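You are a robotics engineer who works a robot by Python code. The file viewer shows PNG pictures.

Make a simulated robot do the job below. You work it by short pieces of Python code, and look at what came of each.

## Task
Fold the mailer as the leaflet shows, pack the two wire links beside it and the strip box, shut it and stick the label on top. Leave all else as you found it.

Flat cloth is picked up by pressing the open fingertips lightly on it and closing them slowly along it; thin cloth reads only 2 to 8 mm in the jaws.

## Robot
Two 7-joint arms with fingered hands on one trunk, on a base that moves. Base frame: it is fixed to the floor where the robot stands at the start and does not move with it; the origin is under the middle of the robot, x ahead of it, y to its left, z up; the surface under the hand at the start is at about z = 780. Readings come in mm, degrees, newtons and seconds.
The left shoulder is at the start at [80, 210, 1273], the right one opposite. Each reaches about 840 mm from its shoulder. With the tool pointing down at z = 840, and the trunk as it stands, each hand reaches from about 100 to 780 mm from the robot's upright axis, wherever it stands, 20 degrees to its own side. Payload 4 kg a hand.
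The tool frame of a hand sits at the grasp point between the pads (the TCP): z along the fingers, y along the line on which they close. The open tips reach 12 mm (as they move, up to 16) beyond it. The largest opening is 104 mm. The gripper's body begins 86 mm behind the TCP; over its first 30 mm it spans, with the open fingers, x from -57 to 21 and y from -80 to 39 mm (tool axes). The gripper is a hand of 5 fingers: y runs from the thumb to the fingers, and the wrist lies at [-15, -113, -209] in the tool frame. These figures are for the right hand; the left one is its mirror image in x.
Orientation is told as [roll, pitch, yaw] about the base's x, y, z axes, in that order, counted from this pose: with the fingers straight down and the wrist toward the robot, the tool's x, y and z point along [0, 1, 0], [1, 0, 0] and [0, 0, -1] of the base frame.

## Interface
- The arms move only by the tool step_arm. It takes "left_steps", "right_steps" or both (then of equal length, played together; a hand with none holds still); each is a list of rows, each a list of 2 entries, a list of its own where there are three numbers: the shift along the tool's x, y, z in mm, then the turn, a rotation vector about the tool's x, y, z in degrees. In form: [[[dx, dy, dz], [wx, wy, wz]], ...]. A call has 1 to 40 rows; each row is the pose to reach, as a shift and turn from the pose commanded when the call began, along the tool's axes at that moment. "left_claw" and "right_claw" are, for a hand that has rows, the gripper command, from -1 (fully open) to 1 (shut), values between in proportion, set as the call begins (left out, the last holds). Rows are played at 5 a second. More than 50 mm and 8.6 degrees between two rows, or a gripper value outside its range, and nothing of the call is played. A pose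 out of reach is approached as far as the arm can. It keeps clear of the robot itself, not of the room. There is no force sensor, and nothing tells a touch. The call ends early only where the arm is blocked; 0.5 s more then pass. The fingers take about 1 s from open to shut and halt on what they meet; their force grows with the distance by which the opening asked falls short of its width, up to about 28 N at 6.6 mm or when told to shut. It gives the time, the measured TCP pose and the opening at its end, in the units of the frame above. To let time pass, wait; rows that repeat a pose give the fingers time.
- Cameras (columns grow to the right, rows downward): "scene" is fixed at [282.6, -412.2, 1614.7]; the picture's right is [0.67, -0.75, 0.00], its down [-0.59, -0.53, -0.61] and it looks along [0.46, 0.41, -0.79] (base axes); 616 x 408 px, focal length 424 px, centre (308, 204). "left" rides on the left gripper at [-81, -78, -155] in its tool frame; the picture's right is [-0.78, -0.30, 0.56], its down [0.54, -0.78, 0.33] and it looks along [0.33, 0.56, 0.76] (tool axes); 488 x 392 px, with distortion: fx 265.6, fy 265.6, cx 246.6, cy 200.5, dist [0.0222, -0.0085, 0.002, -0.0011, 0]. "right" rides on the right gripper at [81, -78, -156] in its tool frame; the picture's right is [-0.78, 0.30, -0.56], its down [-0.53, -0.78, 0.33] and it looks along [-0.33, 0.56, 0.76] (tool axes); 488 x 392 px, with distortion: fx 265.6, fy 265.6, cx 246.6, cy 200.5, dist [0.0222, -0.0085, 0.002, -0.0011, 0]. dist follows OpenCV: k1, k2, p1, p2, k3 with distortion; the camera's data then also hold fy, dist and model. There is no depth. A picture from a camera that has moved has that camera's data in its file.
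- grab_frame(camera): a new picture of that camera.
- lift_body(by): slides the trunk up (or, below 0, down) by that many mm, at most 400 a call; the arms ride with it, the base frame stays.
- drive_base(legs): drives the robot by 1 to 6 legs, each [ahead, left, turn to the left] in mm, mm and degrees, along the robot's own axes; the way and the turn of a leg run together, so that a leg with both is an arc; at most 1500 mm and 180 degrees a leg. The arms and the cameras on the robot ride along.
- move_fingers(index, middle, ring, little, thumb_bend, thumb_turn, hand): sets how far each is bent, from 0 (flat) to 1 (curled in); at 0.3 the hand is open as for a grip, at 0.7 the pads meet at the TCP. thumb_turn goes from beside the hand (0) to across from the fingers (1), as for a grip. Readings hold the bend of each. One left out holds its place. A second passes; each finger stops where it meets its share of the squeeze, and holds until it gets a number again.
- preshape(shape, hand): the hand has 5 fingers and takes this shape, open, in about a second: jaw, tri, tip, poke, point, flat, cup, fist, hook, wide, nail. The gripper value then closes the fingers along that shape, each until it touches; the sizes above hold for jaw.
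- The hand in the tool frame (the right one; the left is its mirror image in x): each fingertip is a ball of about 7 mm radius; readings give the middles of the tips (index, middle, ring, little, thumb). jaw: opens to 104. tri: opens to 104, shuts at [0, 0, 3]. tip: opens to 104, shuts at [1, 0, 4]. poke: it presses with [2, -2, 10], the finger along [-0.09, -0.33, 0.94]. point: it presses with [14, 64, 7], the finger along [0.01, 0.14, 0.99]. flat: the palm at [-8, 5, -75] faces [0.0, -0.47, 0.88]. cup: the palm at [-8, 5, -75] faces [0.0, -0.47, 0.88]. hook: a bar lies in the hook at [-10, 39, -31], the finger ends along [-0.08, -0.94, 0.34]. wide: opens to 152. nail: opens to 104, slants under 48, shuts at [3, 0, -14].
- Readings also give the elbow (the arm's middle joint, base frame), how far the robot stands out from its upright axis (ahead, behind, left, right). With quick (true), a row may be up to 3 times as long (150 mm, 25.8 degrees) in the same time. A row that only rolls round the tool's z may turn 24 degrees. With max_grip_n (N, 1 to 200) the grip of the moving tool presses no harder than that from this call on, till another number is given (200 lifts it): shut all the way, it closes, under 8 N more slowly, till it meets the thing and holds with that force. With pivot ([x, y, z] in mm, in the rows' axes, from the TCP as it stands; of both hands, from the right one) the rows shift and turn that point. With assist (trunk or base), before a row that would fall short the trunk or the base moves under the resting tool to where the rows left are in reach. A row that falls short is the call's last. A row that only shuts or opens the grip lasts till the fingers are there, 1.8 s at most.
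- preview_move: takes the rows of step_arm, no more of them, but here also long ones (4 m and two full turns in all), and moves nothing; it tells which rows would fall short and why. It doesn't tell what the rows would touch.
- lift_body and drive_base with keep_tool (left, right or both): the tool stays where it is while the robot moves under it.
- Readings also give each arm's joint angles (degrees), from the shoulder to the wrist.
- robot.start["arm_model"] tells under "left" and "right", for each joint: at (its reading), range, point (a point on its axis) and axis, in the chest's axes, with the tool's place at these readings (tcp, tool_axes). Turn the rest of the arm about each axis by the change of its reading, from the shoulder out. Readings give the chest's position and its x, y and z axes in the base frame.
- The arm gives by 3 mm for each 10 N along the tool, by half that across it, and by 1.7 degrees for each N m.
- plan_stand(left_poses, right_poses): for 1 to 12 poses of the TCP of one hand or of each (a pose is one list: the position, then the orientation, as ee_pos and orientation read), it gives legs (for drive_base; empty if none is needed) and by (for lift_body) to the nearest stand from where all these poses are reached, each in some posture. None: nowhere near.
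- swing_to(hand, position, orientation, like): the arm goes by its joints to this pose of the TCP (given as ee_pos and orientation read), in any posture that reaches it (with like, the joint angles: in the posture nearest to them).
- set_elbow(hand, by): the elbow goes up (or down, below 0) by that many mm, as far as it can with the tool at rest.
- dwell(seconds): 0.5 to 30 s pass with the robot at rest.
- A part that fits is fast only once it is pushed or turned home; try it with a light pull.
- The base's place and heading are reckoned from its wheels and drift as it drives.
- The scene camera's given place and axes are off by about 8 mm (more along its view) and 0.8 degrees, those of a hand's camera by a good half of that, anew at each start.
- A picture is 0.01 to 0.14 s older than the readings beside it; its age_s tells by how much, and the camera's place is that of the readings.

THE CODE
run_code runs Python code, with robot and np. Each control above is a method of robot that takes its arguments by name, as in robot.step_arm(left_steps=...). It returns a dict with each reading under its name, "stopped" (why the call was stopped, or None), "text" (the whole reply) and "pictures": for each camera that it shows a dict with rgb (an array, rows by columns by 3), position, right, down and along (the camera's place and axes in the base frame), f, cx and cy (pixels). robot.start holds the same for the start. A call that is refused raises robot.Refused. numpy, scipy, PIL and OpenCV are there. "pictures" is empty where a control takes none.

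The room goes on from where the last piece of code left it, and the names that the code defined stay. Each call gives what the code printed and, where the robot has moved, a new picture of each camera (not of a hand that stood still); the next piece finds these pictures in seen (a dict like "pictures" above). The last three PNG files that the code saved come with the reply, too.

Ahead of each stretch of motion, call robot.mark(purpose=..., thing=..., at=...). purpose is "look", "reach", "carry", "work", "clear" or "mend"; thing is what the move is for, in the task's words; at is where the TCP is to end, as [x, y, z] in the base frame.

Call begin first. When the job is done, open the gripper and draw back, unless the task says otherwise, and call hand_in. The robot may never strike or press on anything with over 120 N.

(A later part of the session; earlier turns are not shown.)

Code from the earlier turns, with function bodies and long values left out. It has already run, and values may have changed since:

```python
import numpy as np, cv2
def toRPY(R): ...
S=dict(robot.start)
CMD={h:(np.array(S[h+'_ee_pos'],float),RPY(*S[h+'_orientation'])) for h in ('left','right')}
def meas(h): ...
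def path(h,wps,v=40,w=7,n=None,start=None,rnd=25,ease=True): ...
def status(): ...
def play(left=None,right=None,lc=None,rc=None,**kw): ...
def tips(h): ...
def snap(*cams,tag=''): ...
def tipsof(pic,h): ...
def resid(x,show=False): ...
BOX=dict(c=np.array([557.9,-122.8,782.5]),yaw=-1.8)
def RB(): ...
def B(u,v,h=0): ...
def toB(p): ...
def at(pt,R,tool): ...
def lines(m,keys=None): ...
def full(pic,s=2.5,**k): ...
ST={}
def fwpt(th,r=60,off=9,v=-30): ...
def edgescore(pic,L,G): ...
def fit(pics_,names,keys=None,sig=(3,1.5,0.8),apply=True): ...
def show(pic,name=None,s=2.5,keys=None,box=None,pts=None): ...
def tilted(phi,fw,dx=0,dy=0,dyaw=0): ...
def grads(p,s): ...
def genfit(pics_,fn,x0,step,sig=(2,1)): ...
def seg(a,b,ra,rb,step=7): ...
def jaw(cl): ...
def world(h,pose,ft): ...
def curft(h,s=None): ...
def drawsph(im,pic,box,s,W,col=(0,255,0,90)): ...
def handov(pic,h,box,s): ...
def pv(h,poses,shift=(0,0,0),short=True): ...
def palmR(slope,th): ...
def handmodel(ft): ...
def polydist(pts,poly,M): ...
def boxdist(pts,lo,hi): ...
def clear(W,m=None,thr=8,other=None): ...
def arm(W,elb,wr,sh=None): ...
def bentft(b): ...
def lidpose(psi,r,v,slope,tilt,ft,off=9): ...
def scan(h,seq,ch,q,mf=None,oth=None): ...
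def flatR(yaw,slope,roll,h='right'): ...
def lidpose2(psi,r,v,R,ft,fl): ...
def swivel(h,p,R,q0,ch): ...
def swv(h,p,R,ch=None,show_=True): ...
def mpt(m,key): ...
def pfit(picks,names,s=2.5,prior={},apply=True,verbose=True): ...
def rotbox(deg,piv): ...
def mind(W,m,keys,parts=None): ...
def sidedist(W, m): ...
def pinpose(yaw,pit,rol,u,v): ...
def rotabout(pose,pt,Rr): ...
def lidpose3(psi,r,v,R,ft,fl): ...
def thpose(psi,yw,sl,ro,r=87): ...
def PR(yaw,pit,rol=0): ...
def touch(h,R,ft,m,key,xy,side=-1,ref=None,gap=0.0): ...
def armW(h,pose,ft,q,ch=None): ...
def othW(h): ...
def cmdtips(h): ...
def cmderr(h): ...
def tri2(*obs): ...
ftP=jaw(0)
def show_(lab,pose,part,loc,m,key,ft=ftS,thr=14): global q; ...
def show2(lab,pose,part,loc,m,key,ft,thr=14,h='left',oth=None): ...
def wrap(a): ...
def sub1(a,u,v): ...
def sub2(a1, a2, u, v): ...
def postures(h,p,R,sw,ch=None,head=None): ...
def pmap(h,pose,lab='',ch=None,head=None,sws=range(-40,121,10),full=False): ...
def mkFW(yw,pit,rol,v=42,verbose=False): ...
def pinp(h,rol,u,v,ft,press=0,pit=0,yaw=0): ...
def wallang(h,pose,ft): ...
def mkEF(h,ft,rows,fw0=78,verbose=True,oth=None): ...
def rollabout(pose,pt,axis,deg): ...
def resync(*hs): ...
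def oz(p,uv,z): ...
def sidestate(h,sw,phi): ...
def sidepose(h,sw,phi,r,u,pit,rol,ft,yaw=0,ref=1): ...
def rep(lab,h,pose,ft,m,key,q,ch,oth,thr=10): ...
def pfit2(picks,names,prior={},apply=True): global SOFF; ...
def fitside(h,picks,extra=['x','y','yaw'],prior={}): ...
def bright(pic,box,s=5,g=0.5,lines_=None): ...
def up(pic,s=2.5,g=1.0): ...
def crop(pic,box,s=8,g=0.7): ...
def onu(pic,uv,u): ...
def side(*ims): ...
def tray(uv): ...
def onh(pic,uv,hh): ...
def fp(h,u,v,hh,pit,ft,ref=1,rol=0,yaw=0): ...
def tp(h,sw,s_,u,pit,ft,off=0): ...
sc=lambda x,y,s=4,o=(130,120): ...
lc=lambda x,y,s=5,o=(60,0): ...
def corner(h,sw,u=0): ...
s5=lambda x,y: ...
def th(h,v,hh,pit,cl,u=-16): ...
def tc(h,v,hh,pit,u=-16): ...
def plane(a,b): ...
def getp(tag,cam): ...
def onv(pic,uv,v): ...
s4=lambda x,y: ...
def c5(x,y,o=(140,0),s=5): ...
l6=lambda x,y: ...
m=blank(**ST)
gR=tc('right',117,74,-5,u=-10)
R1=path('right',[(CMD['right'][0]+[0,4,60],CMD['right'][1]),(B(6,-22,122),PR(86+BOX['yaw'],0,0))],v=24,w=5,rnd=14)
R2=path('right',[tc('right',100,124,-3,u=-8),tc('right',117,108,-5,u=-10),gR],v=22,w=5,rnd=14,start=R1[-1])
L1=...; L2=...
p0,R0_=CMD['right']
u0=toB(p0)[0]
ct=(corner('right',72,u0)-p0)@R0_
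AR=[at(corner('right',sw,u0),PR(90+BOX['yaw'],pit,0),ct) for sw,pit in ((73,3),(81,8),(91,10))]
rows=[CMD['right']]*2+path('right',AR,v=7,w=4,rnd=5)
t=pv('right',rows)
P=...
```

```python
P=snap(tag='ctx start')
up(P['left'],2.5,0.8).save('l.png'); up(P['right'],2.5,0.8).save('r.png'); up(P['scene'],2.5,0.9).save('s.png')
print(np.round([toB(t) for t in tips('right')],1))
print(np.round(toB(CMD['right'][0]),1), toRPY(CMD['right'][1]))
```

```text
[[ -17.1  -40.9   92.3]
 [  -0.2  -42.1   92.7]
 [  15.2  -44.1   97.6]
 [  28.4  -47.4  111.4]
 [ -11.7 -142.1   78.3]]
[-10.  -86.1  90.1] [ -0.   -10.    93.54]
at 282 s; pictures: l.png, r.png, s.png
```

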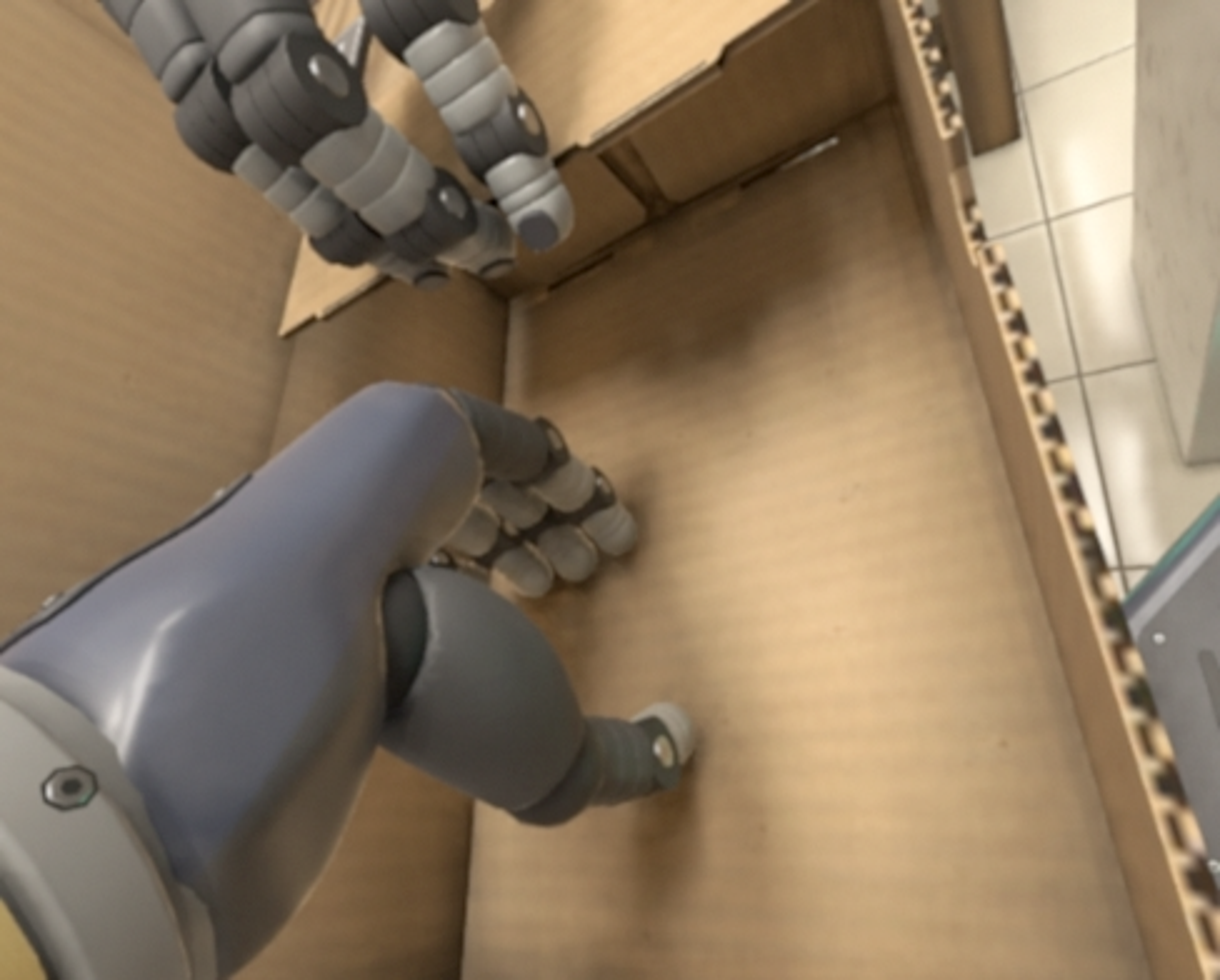

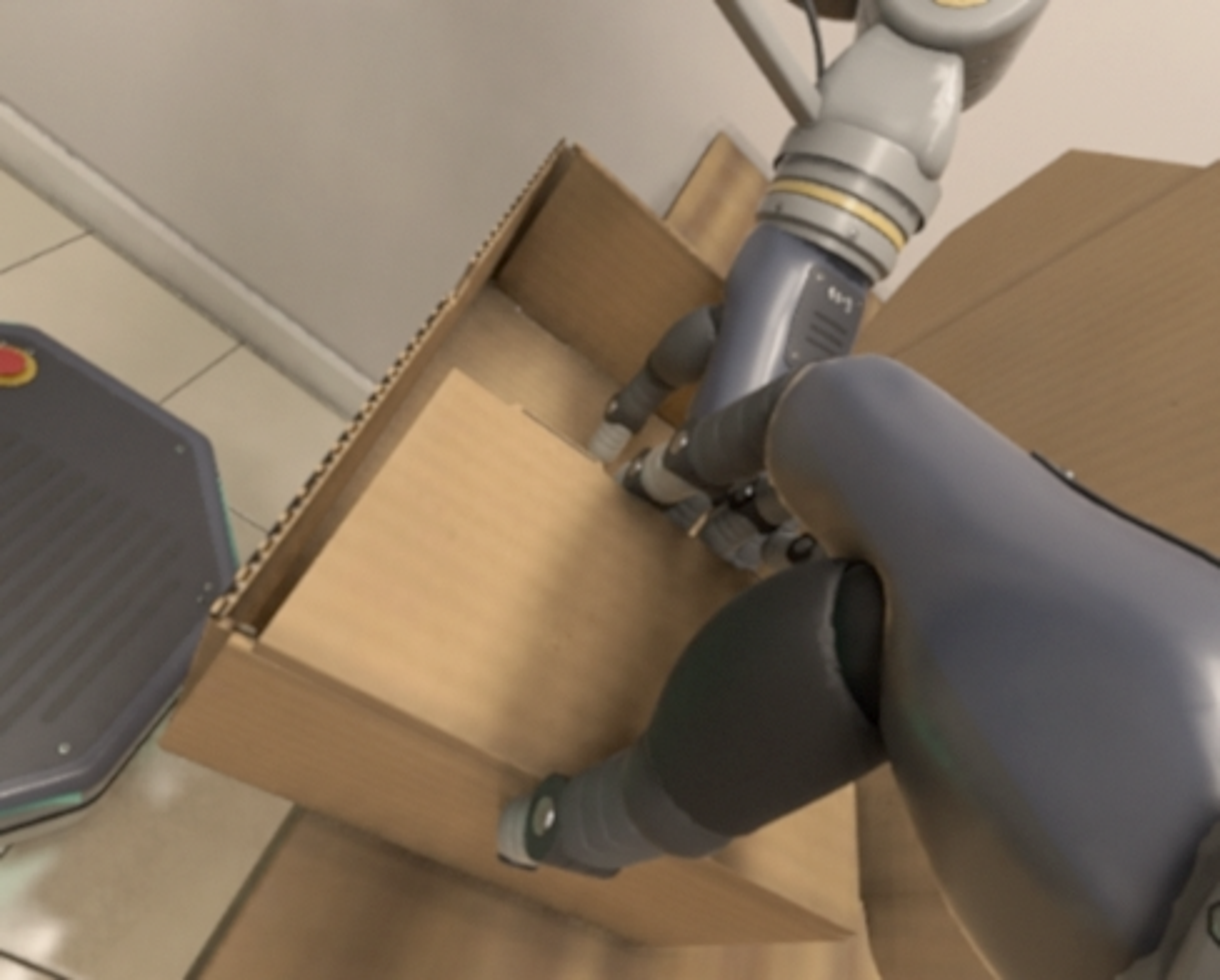

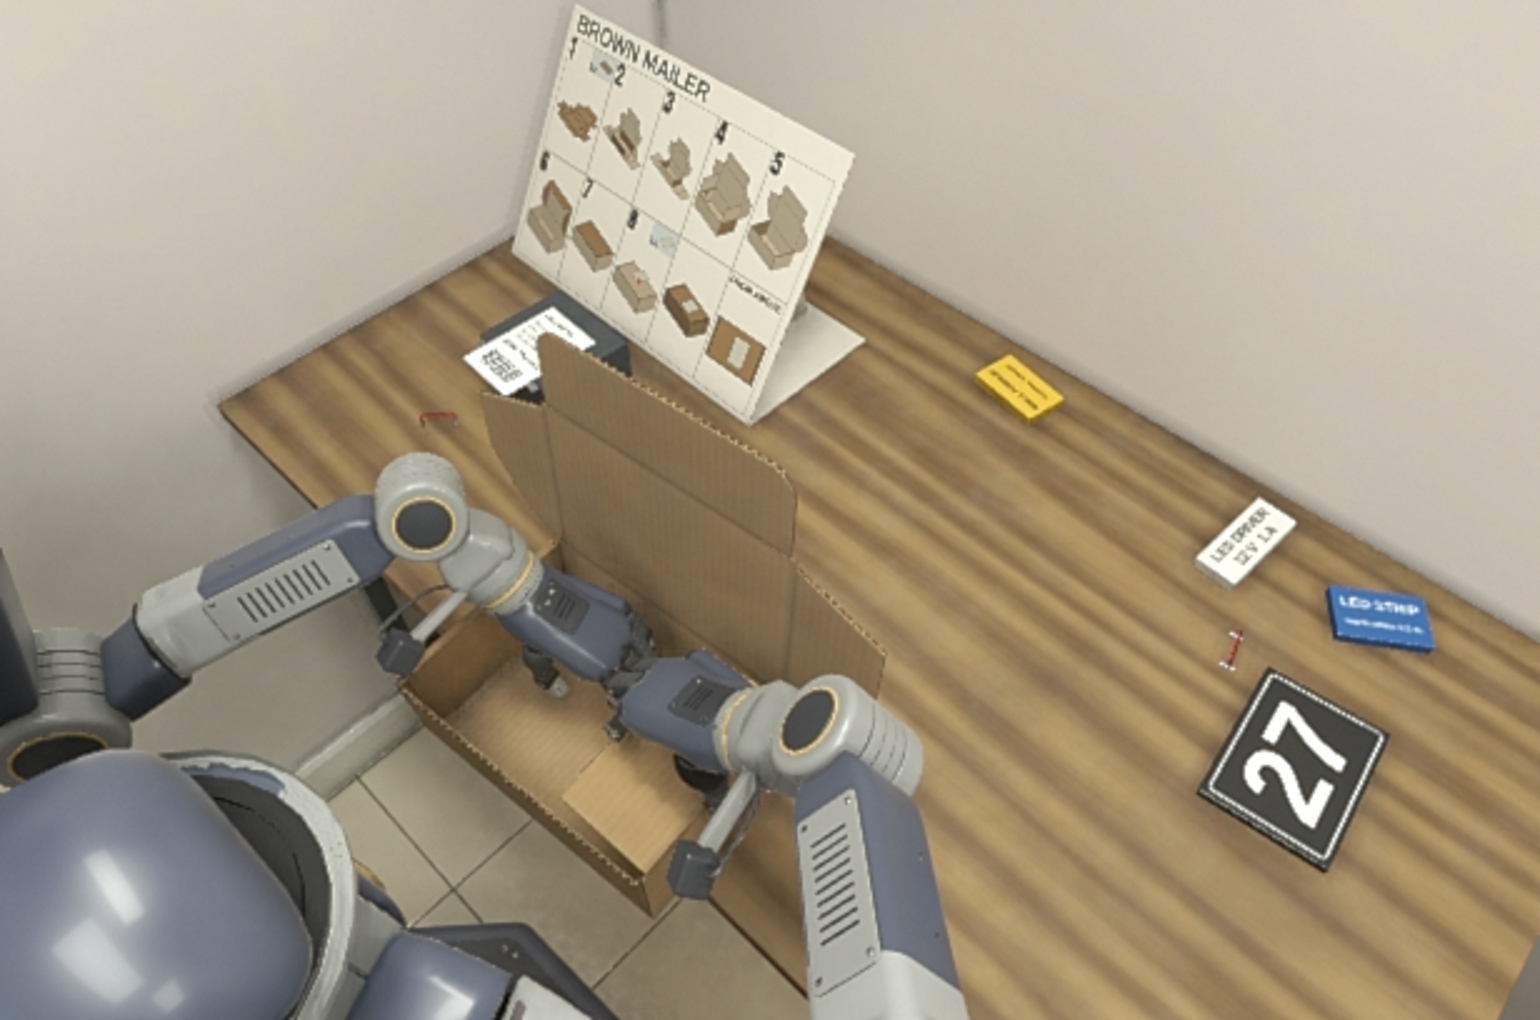

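```python
def ftb(h,pose,ft):
    s=1 if h=='right' else -1
    return np.round([toB(pose[0]+pose[1]@(f*[s,1,1])) for f in ft],1)
for pit in (10,14,18,22,26):
    ps=th('right',139,80,pit,-1,u=-10)
    print(pit,np.round(toB(ps[0]),1), ftb('right',ps,jaw(-1))[[0,1,2,4]].tolist())
for (v,hh,pit,cl) in [(104,90,24,0),(102,75,14,0),(101,60,5,0),(102,52,2,.3),(105,43,0,.3),(114,41,-1,1),(122,40,0,1)]:
    ps=tc('right',v,hh,pit,u=-10)
    print((v,hh,pit,cl), ftb('right',ps,jaw(cl))[[1,4]].tolist())
print(curft('right'), jaw(-0.6))
```

```text
10 [-10.  -80.3  92.4] [[-16.0, -21.6, 99.7], [1.0, -21.5, 98.7], [18.0, -21.2, 102.8], [-10.0, -139.0, 80.0]]
14 [-10.  -81.3  96.5] [[-16.0, -23.3, 107.8], [1.0, -23.1, 106.8], [18.0, -23.0, 111.0], [-10.0, -139.0, 80.0]]
18 [-10.  -82.6 100.4] [[-16.0, -25.5, 115.8], [1.0, -25.2, 114.9], [18.0, -25.5, 119.0], [-10.0, -139.0, 80.0]]
22 [-10.  -84.1 104.3] [[-16.0, -28.3, 123.7], [1.0, -27.9, 122.7], [18.0, -28.5, 126.8], [-10.0, -139.0, 80.0]]
26 [-10.  -85.9 108.1] [[-16.0, -31.6, 131.3], [1.0, -31.2, 130.4], [18.0, -32.0, 134.4], [-10.0, -139.0, 80.0]]
(104, 90, 24, 0) [[1.0, -72.2, 99.8], [-10.0, -134.0, 73.9]]
(102, 75, 14, 0) [[1.0, -69.0, 79.1], [-10.0, -134.4, 64.3]]
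(101, 60, 5, 0) [[1.0, -67.8, 58.9], [-10.0, -134.7, 54.5]]
(102, 52, 2, 0.3) [[1.0, -76.7, 48.9], [-10.0, -128.1, 48.4]]
(105, 43, 0, 0.3) [[1.0, -79.8, 39.0], [-10.0, -131.2, 40.4]]
(114, 41, -1, 1) [[1.0, -107.1, 36.9], [-10.0, -122.1, 38.1]]
(122, 40, 0, 1) [[1.0, -115.0, 36.0], [-10.0, -130.0, 37.0]]
[[  5.7  48.7   5.6]
 [-11.2  47.5   5. ]
 [-26.6  46.3  -0.1]
 [-39.8  45.3 -14.2]
 [  0.8 -53.4   2.3]] [[  6.   48.6   3.2]
 [-11.   48.6   4. ]
 [-27.8  49.6   0. ]
 [-42.8  47.6 -17.6]
 [  0.  -49.6   2.2]]
at 282 s; pictures: none, as the robot has not moved
```

```python
robot.mark(purpose='work',thing='mailer right side flap',at=[float(x) for x in tc('right',101,60,5,u=-10)[0]])
ok=play(right=path('right',[th('right',139,80,13,-1,u=-10),th('right',139,80,23,-1,u=-10)],v=15,w=4,n=5),rc=-1,max_grip_n=14)
print(np.round([toB(t) for t in tips('right')],1))
P=snap('left','right',tag='r open')
side(up(P['left'],1.6,0.8),up(P['right'],1.6,0.8)).save('a.png')
```

```text
[[ -16.8  -32.8  125.7]
 [  -1.3  -28.9  125.4]
 [  16.4  -30.1  129.5]
 [  31.5  -39.3  145.5]
 [ -11.  -141.    81.3]]
at 284 s; pictures: scene, right, a.png
```

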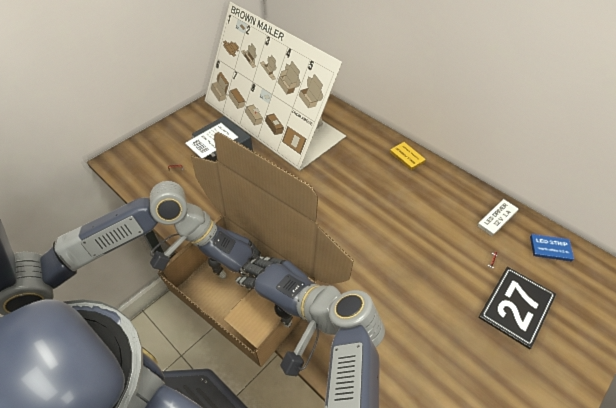

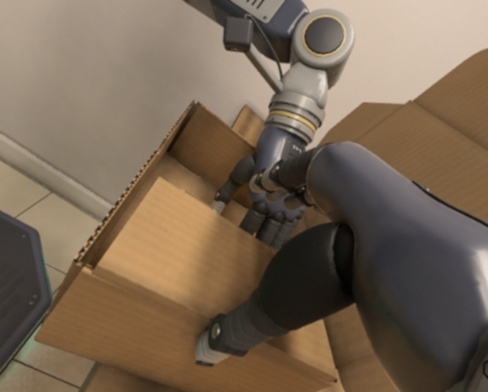

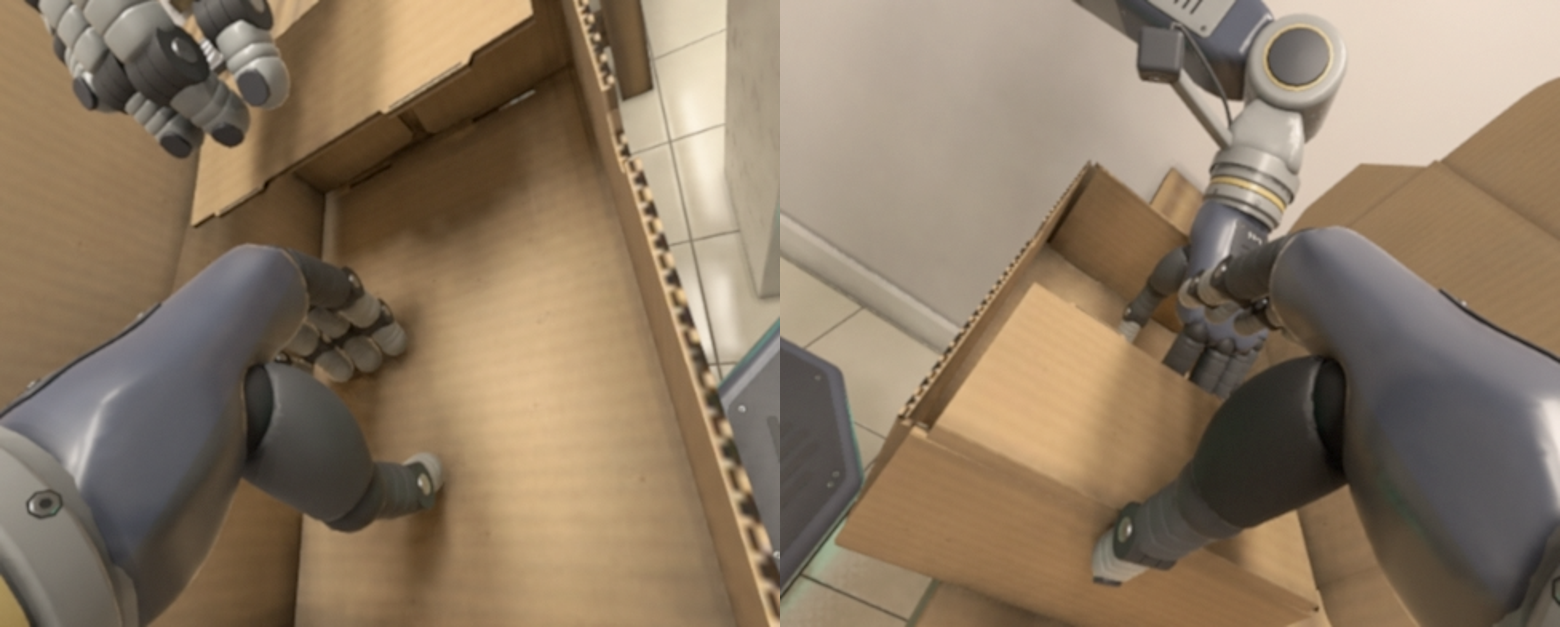

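```python
U=-10
pl=path('right',[tc('right',104,90,24,u=U)],v=15,w=5,n=2,ease=False)
pl+=path('right',[tc('right',102,75,14,u=U),tc('right',101,60,5,u=U)],v=8,w=4,start=pl[-1],rnd=0,ease=False)
ok=play(right=pl,rc=0,max_grip_n=14)
status();print(np.round([toB(t) for t in tips('right')],1))
P=snap('left','right',tag='r roll1')
side(up(P['left'],1.6,0.8),up(P['right'],1.6,0.8)).save('a.png')
```

```text
left [496.7  -4.5 793.5] [  0.2  -0.3 -66.4] err [ 2.2 -3.7  8.5] dang [-0.2 -0.3  0.1] gap 50.7 q [-64.3, 0.2, 42.1, 100.3, 26.1, -73.6, -46.0] elb [194.1, 214.7, 933.0]
right [ 477.7 -140.2  842.4] [-0.4 -4.5 93.6] err [-0.3 -2.5 -0.1] dang [-0.5 -0.4  0. ] gap 56.7 q [64.6, 75.1, -119.7, 102.1, 111.3, -43.3, -73.9] elb [326.0, -483.5, 1162.8]
t 285.4 chest [131.9, -2.4, 1228.3] [126.8, 1.8, 0.3]
[[ -16.6  -75.4   57.5]
 [   0.5  -72.3   59.8]
 [  17.1  -71.1   62.1]
 [  31.3  -71.5   74.7]
 [ -10.5 -139.8   52.4]]
at 286 s; pictures: scene, right, a.png
```

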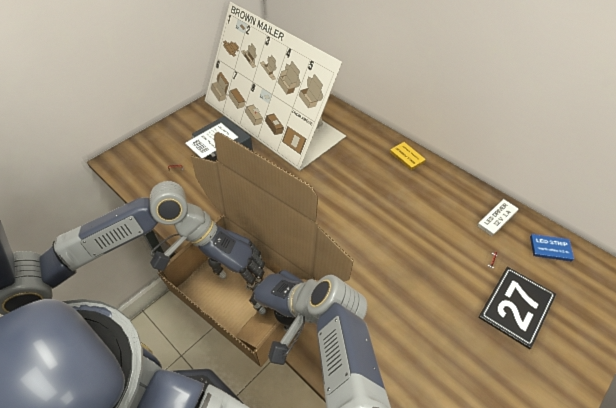

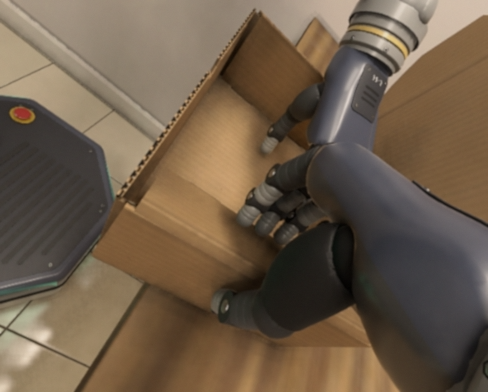

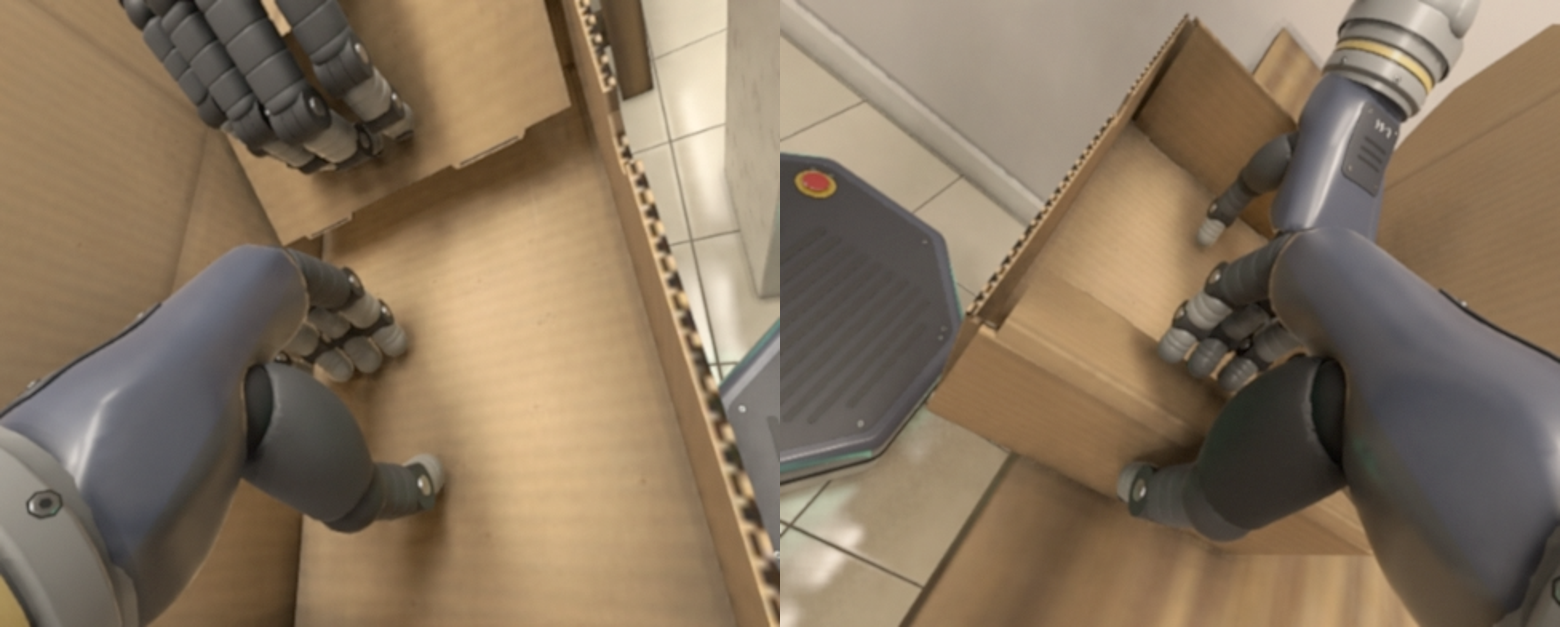

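```python
robot.mark(purpose='work',thing='mailer right side flap',at=[float(x) for x in tc('right',122,40,0,u=U)[0]])
ok=play(right=path('right',[tc('right',102,52,2,u=U),tc('right',105,43,0,u=U)],v=7,w=4,rnd=0,ease=False),rc=0.3,max_grip_n=14)
print(np.round([toB(t) for t in tips('right')],1))
if ok:
    ok=play(right=path('right',[tc('right',114,41,-1,u=U),tc('right',122,40,0,u=U)],v=6,w=4,rnd=0,ease=False,n=4),rc=1,max_grip_n=200)
status();print(np.round([toB(t) for t in tips('right')],1))
P=snap('left','right',tag='r roll2')
side(up(P['left'],1.6,0.7),up(P['right'],1.6,0.8)).save('a.png')
crop(P['left'],(180,20,380,150),7,0.55).save('b.png')
```

```text
[[ -15.8  -91.    42.2]
 [   1.5  -90.4   41.1]
 [  18.1  -90.3   44.3]
 [  32.6  -87.4   56.5]
 [ -10.1 -139.8   42.3]]
left [495.1  -2.7 794.8] [  0.3  -0.3 -66.4] err [ 0.6 -1.9  9.8] dang [-0.2 -0.4  0.1] gap 51.1 q [-64.3, 0.3, 42.2, 100.6, 26.0, -73.9, -46.0] elb [191.8, 215.9, 924.0]
right [ 476.7 -158.9  823.3] [-0.2 -0.1 93.7] err [-2.6 -0.3  0.8] dang [ 0.1 -0.2  0.2] gap 11.3 q [63.6, 76.3, -122.4, 101.0, 108.3, -42.2, -72.3] elb [330.7, -480.4, 1166.0]
t 288.5 chest [132.9, -1.7, 1226.6] [126.8, 2.0, 0.3]
[[ -16.5 -114.6   37.9]
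 [  -1.7 -113.8   37.2]
 [  14.4 -111.    42.7]
 [  29.3 -114.2   52.5]
 [ -12.7 -134.4   40.2]]
at 289 s; pictures: scene, right, a.png, b.png
```

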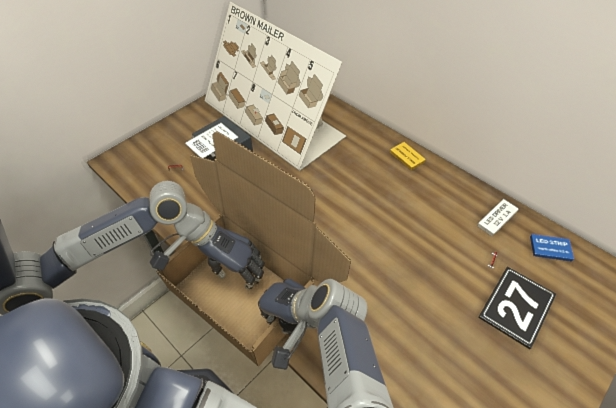

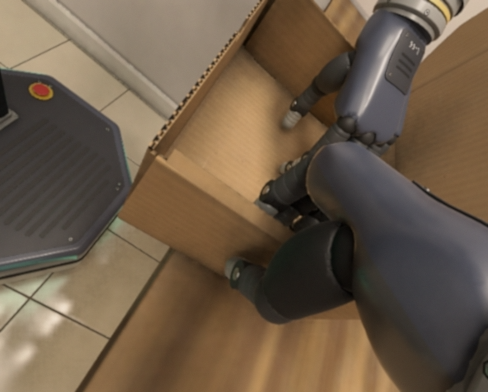

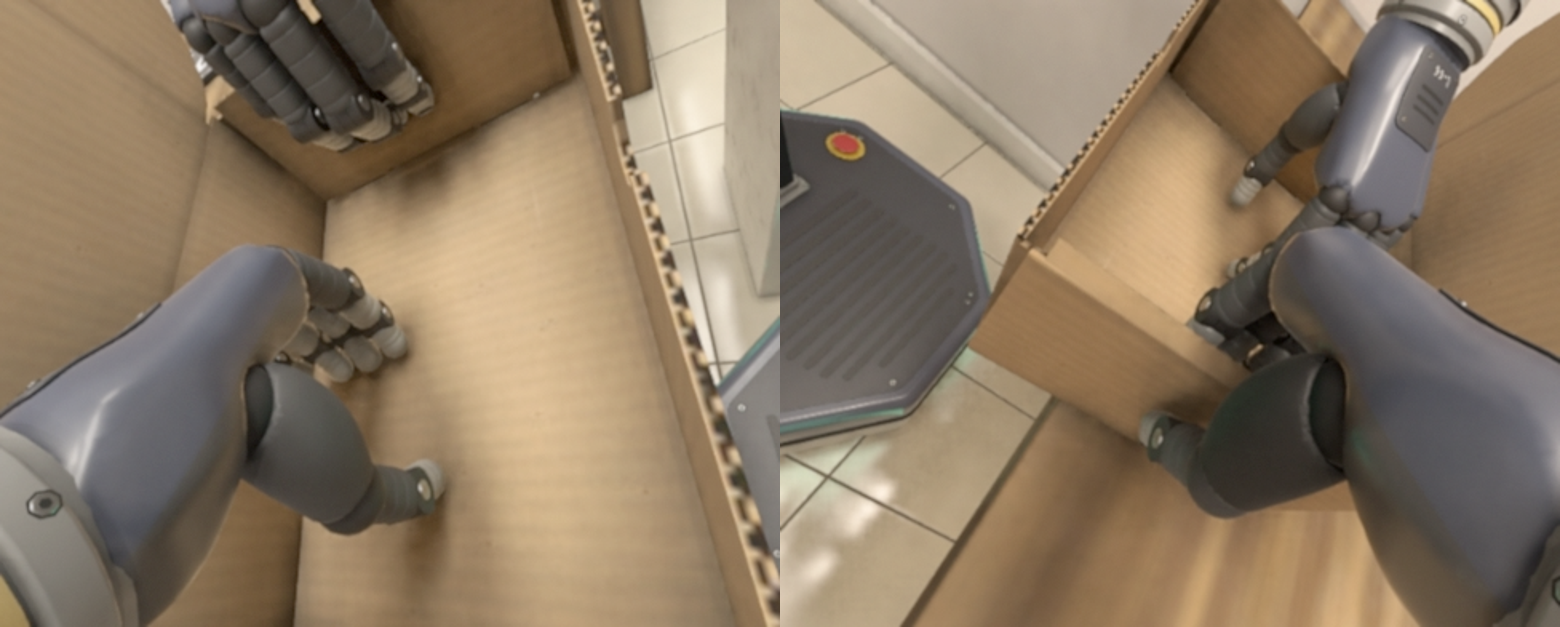

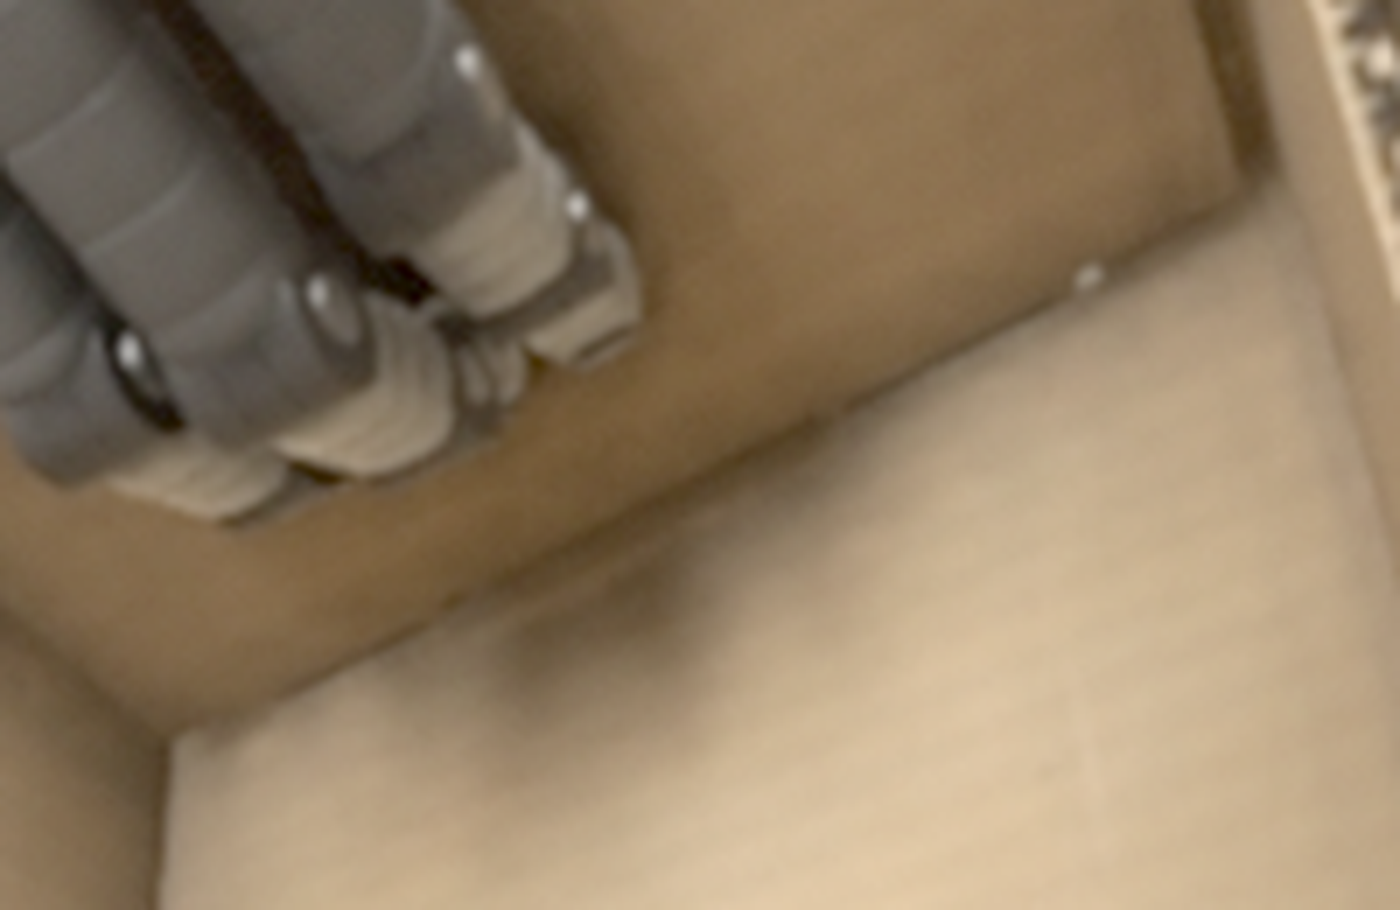

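```python
pl=path('right',[tc('right',122,40,8,u=U)],v=6,w=4,ease=False)
pl+=path('right',[tc('right',122,35,-6,u=U)],v=6,w=4,ease=False,start=pl[-1])
ok=play(right=pl,rc=1)
status();print(np.round([toB(t) for t in tips('right')],1))
P=snap('left','right',tag='r seat')
side(up(P['left'],1.6,0.7),up(P['right'],1.6,0.8)).save('a.png')
crop(P['left'],(180,20,380,150),7,0.55).save('b.png')
```

```text
left [495.   -2.6 794.8] [  0.3  -0.3 -66.4] err [ 0.5 -1.8  9.8] dang [-0.2 -0.4  0.1] gap 51.1 q [-64.3, 0.3, 42.2, 100.6, 25.9, -74.0, -46.0] elb [193.1, 214.6, 926.0]
right [ 476.4 -158.2  821.2] [-0.3  6.1 93.8] err [-2.9  0.4  3.7] dang [-0.1 -0.3  0.3] gap 7.6 q [57.4, 81.1, -124.9, 103.1, 102.6, -38.5, -61.2] elb [361.3, -468.7, 1194.2]
t 290.5 chest [130.9, -2.2, 1226.3] [126.8, 1.9, 0.3]
[[ -16.6 -116.9   36.7]
 [   0.5 -116.    36. ]
 [  15.3 -111.9   40.1]
 [  28.8 -115.6   50.9]
 [ -11.8 -134.1   39.3]]
at 290 s; pictures: scene, right, a.png, b.png
```

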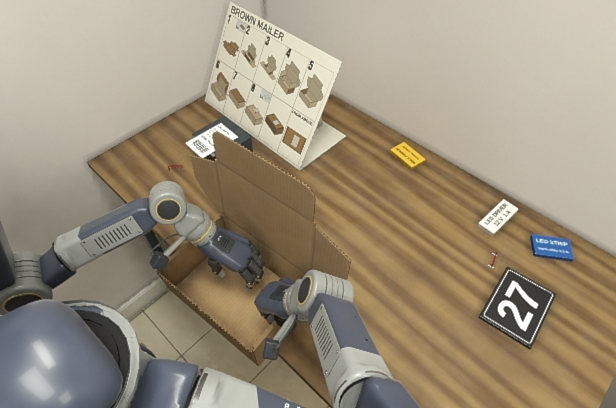

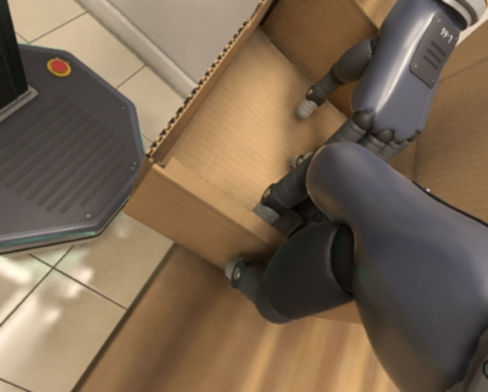

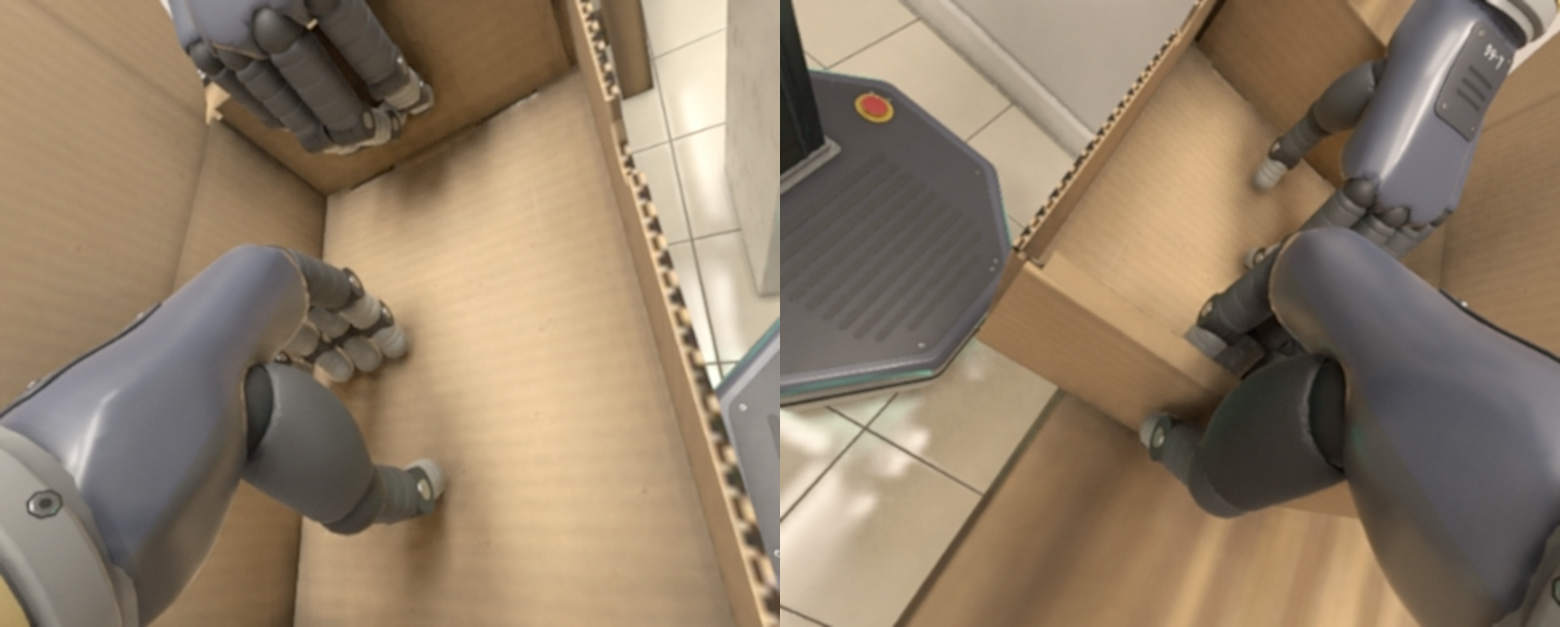

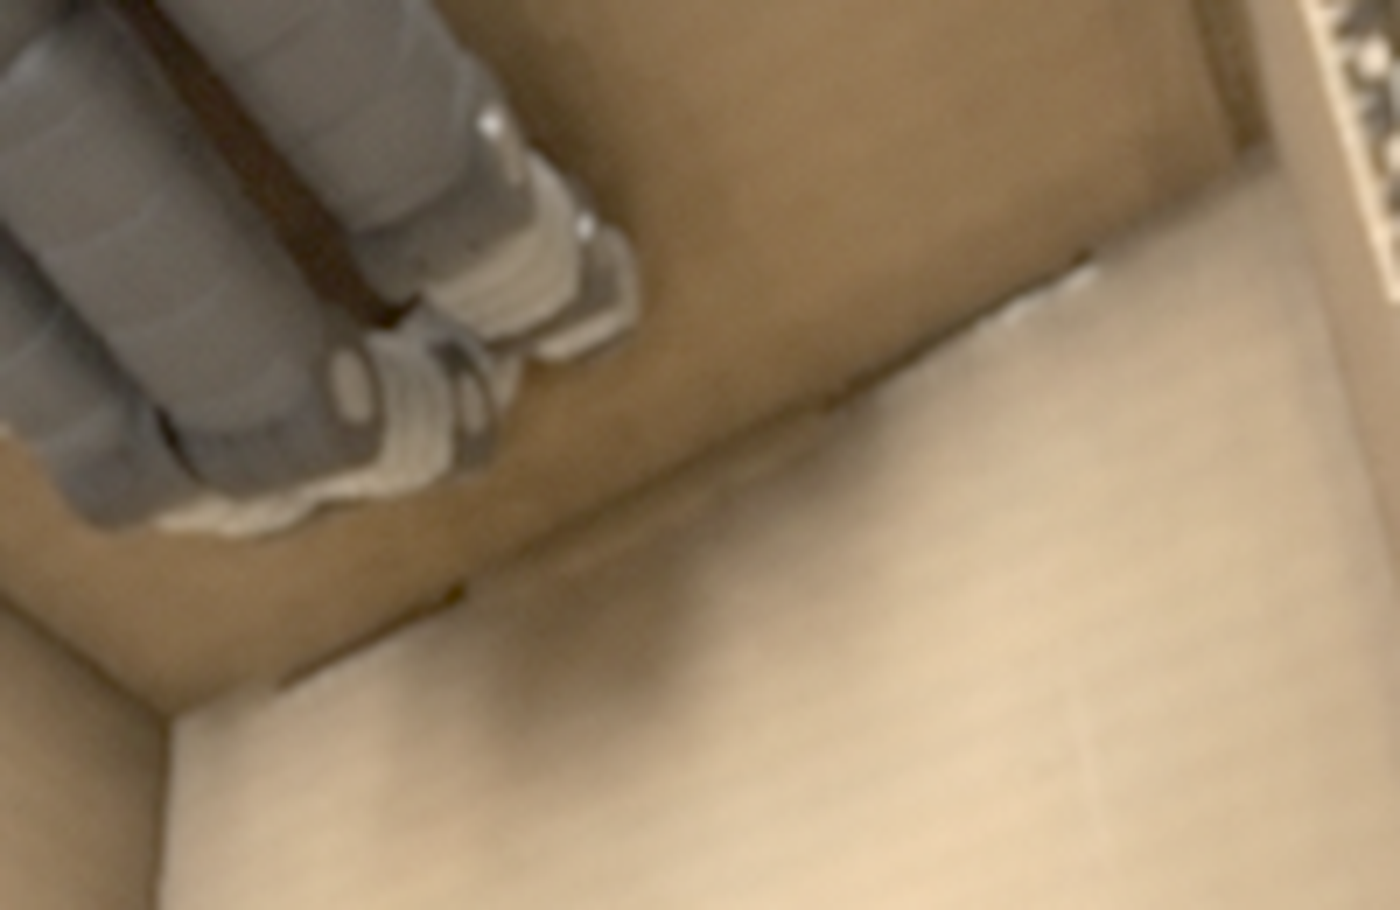

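```python
robot.mark(purpose='clear',thing='mailer right side flap',at=[float(x) for x in tc('right',124,38,-3,u=U)[0]])
ok=play(right=path('right',[tc('right',124,38,-4,u=U)],n=3),rc=0.62)
status();print(np.round([toB(t) for t in tips('right')],1))
P=snap('left','right',tag='r test')
side(up(P['left'],1.6,0.7),up(P['right'],1.6,0.8)).save('a.png')
crop(P['left'],(180,20,380,150),7,0.55).save('b.png')
```

```text
left [495.1  -2.6 794.8] [  0.2  -0.3 -66.4] err [ 0.6 -1.8  9.8] dang [-0.2 -0.3  0.1] gap 51.1 q [-64.3, 0.3, 42.2, 100.7, 26.0, -74.1, -46.0] elb [193.1, 214.6, 926.0]
right [ 479.4 -159.1  821.3] [-0.1  4.2 94. ] err [-0.   1.5  0.8] dang [-0.2 -0.1  0.5] gap 20.5 q [59.5, 79.4, -124.1, 102.1, 104.7, -39.7, -65.5] elb [348.8, -474.2, 1181.5]
t 292.3 chest [132.2, -1.9, 1226.3] [126.8, 1.9, 0.3]
[[ -16.2 -104.3   34. ]
 [   1.3 -104.8   33.5]
 [  16.4 -103.7   37.5]
 [  31.9 -102.5   50.5]
 [  -9.8 -141.1   38.1]]
at 292 s; pictures: scene, right, a.png, b.png
```

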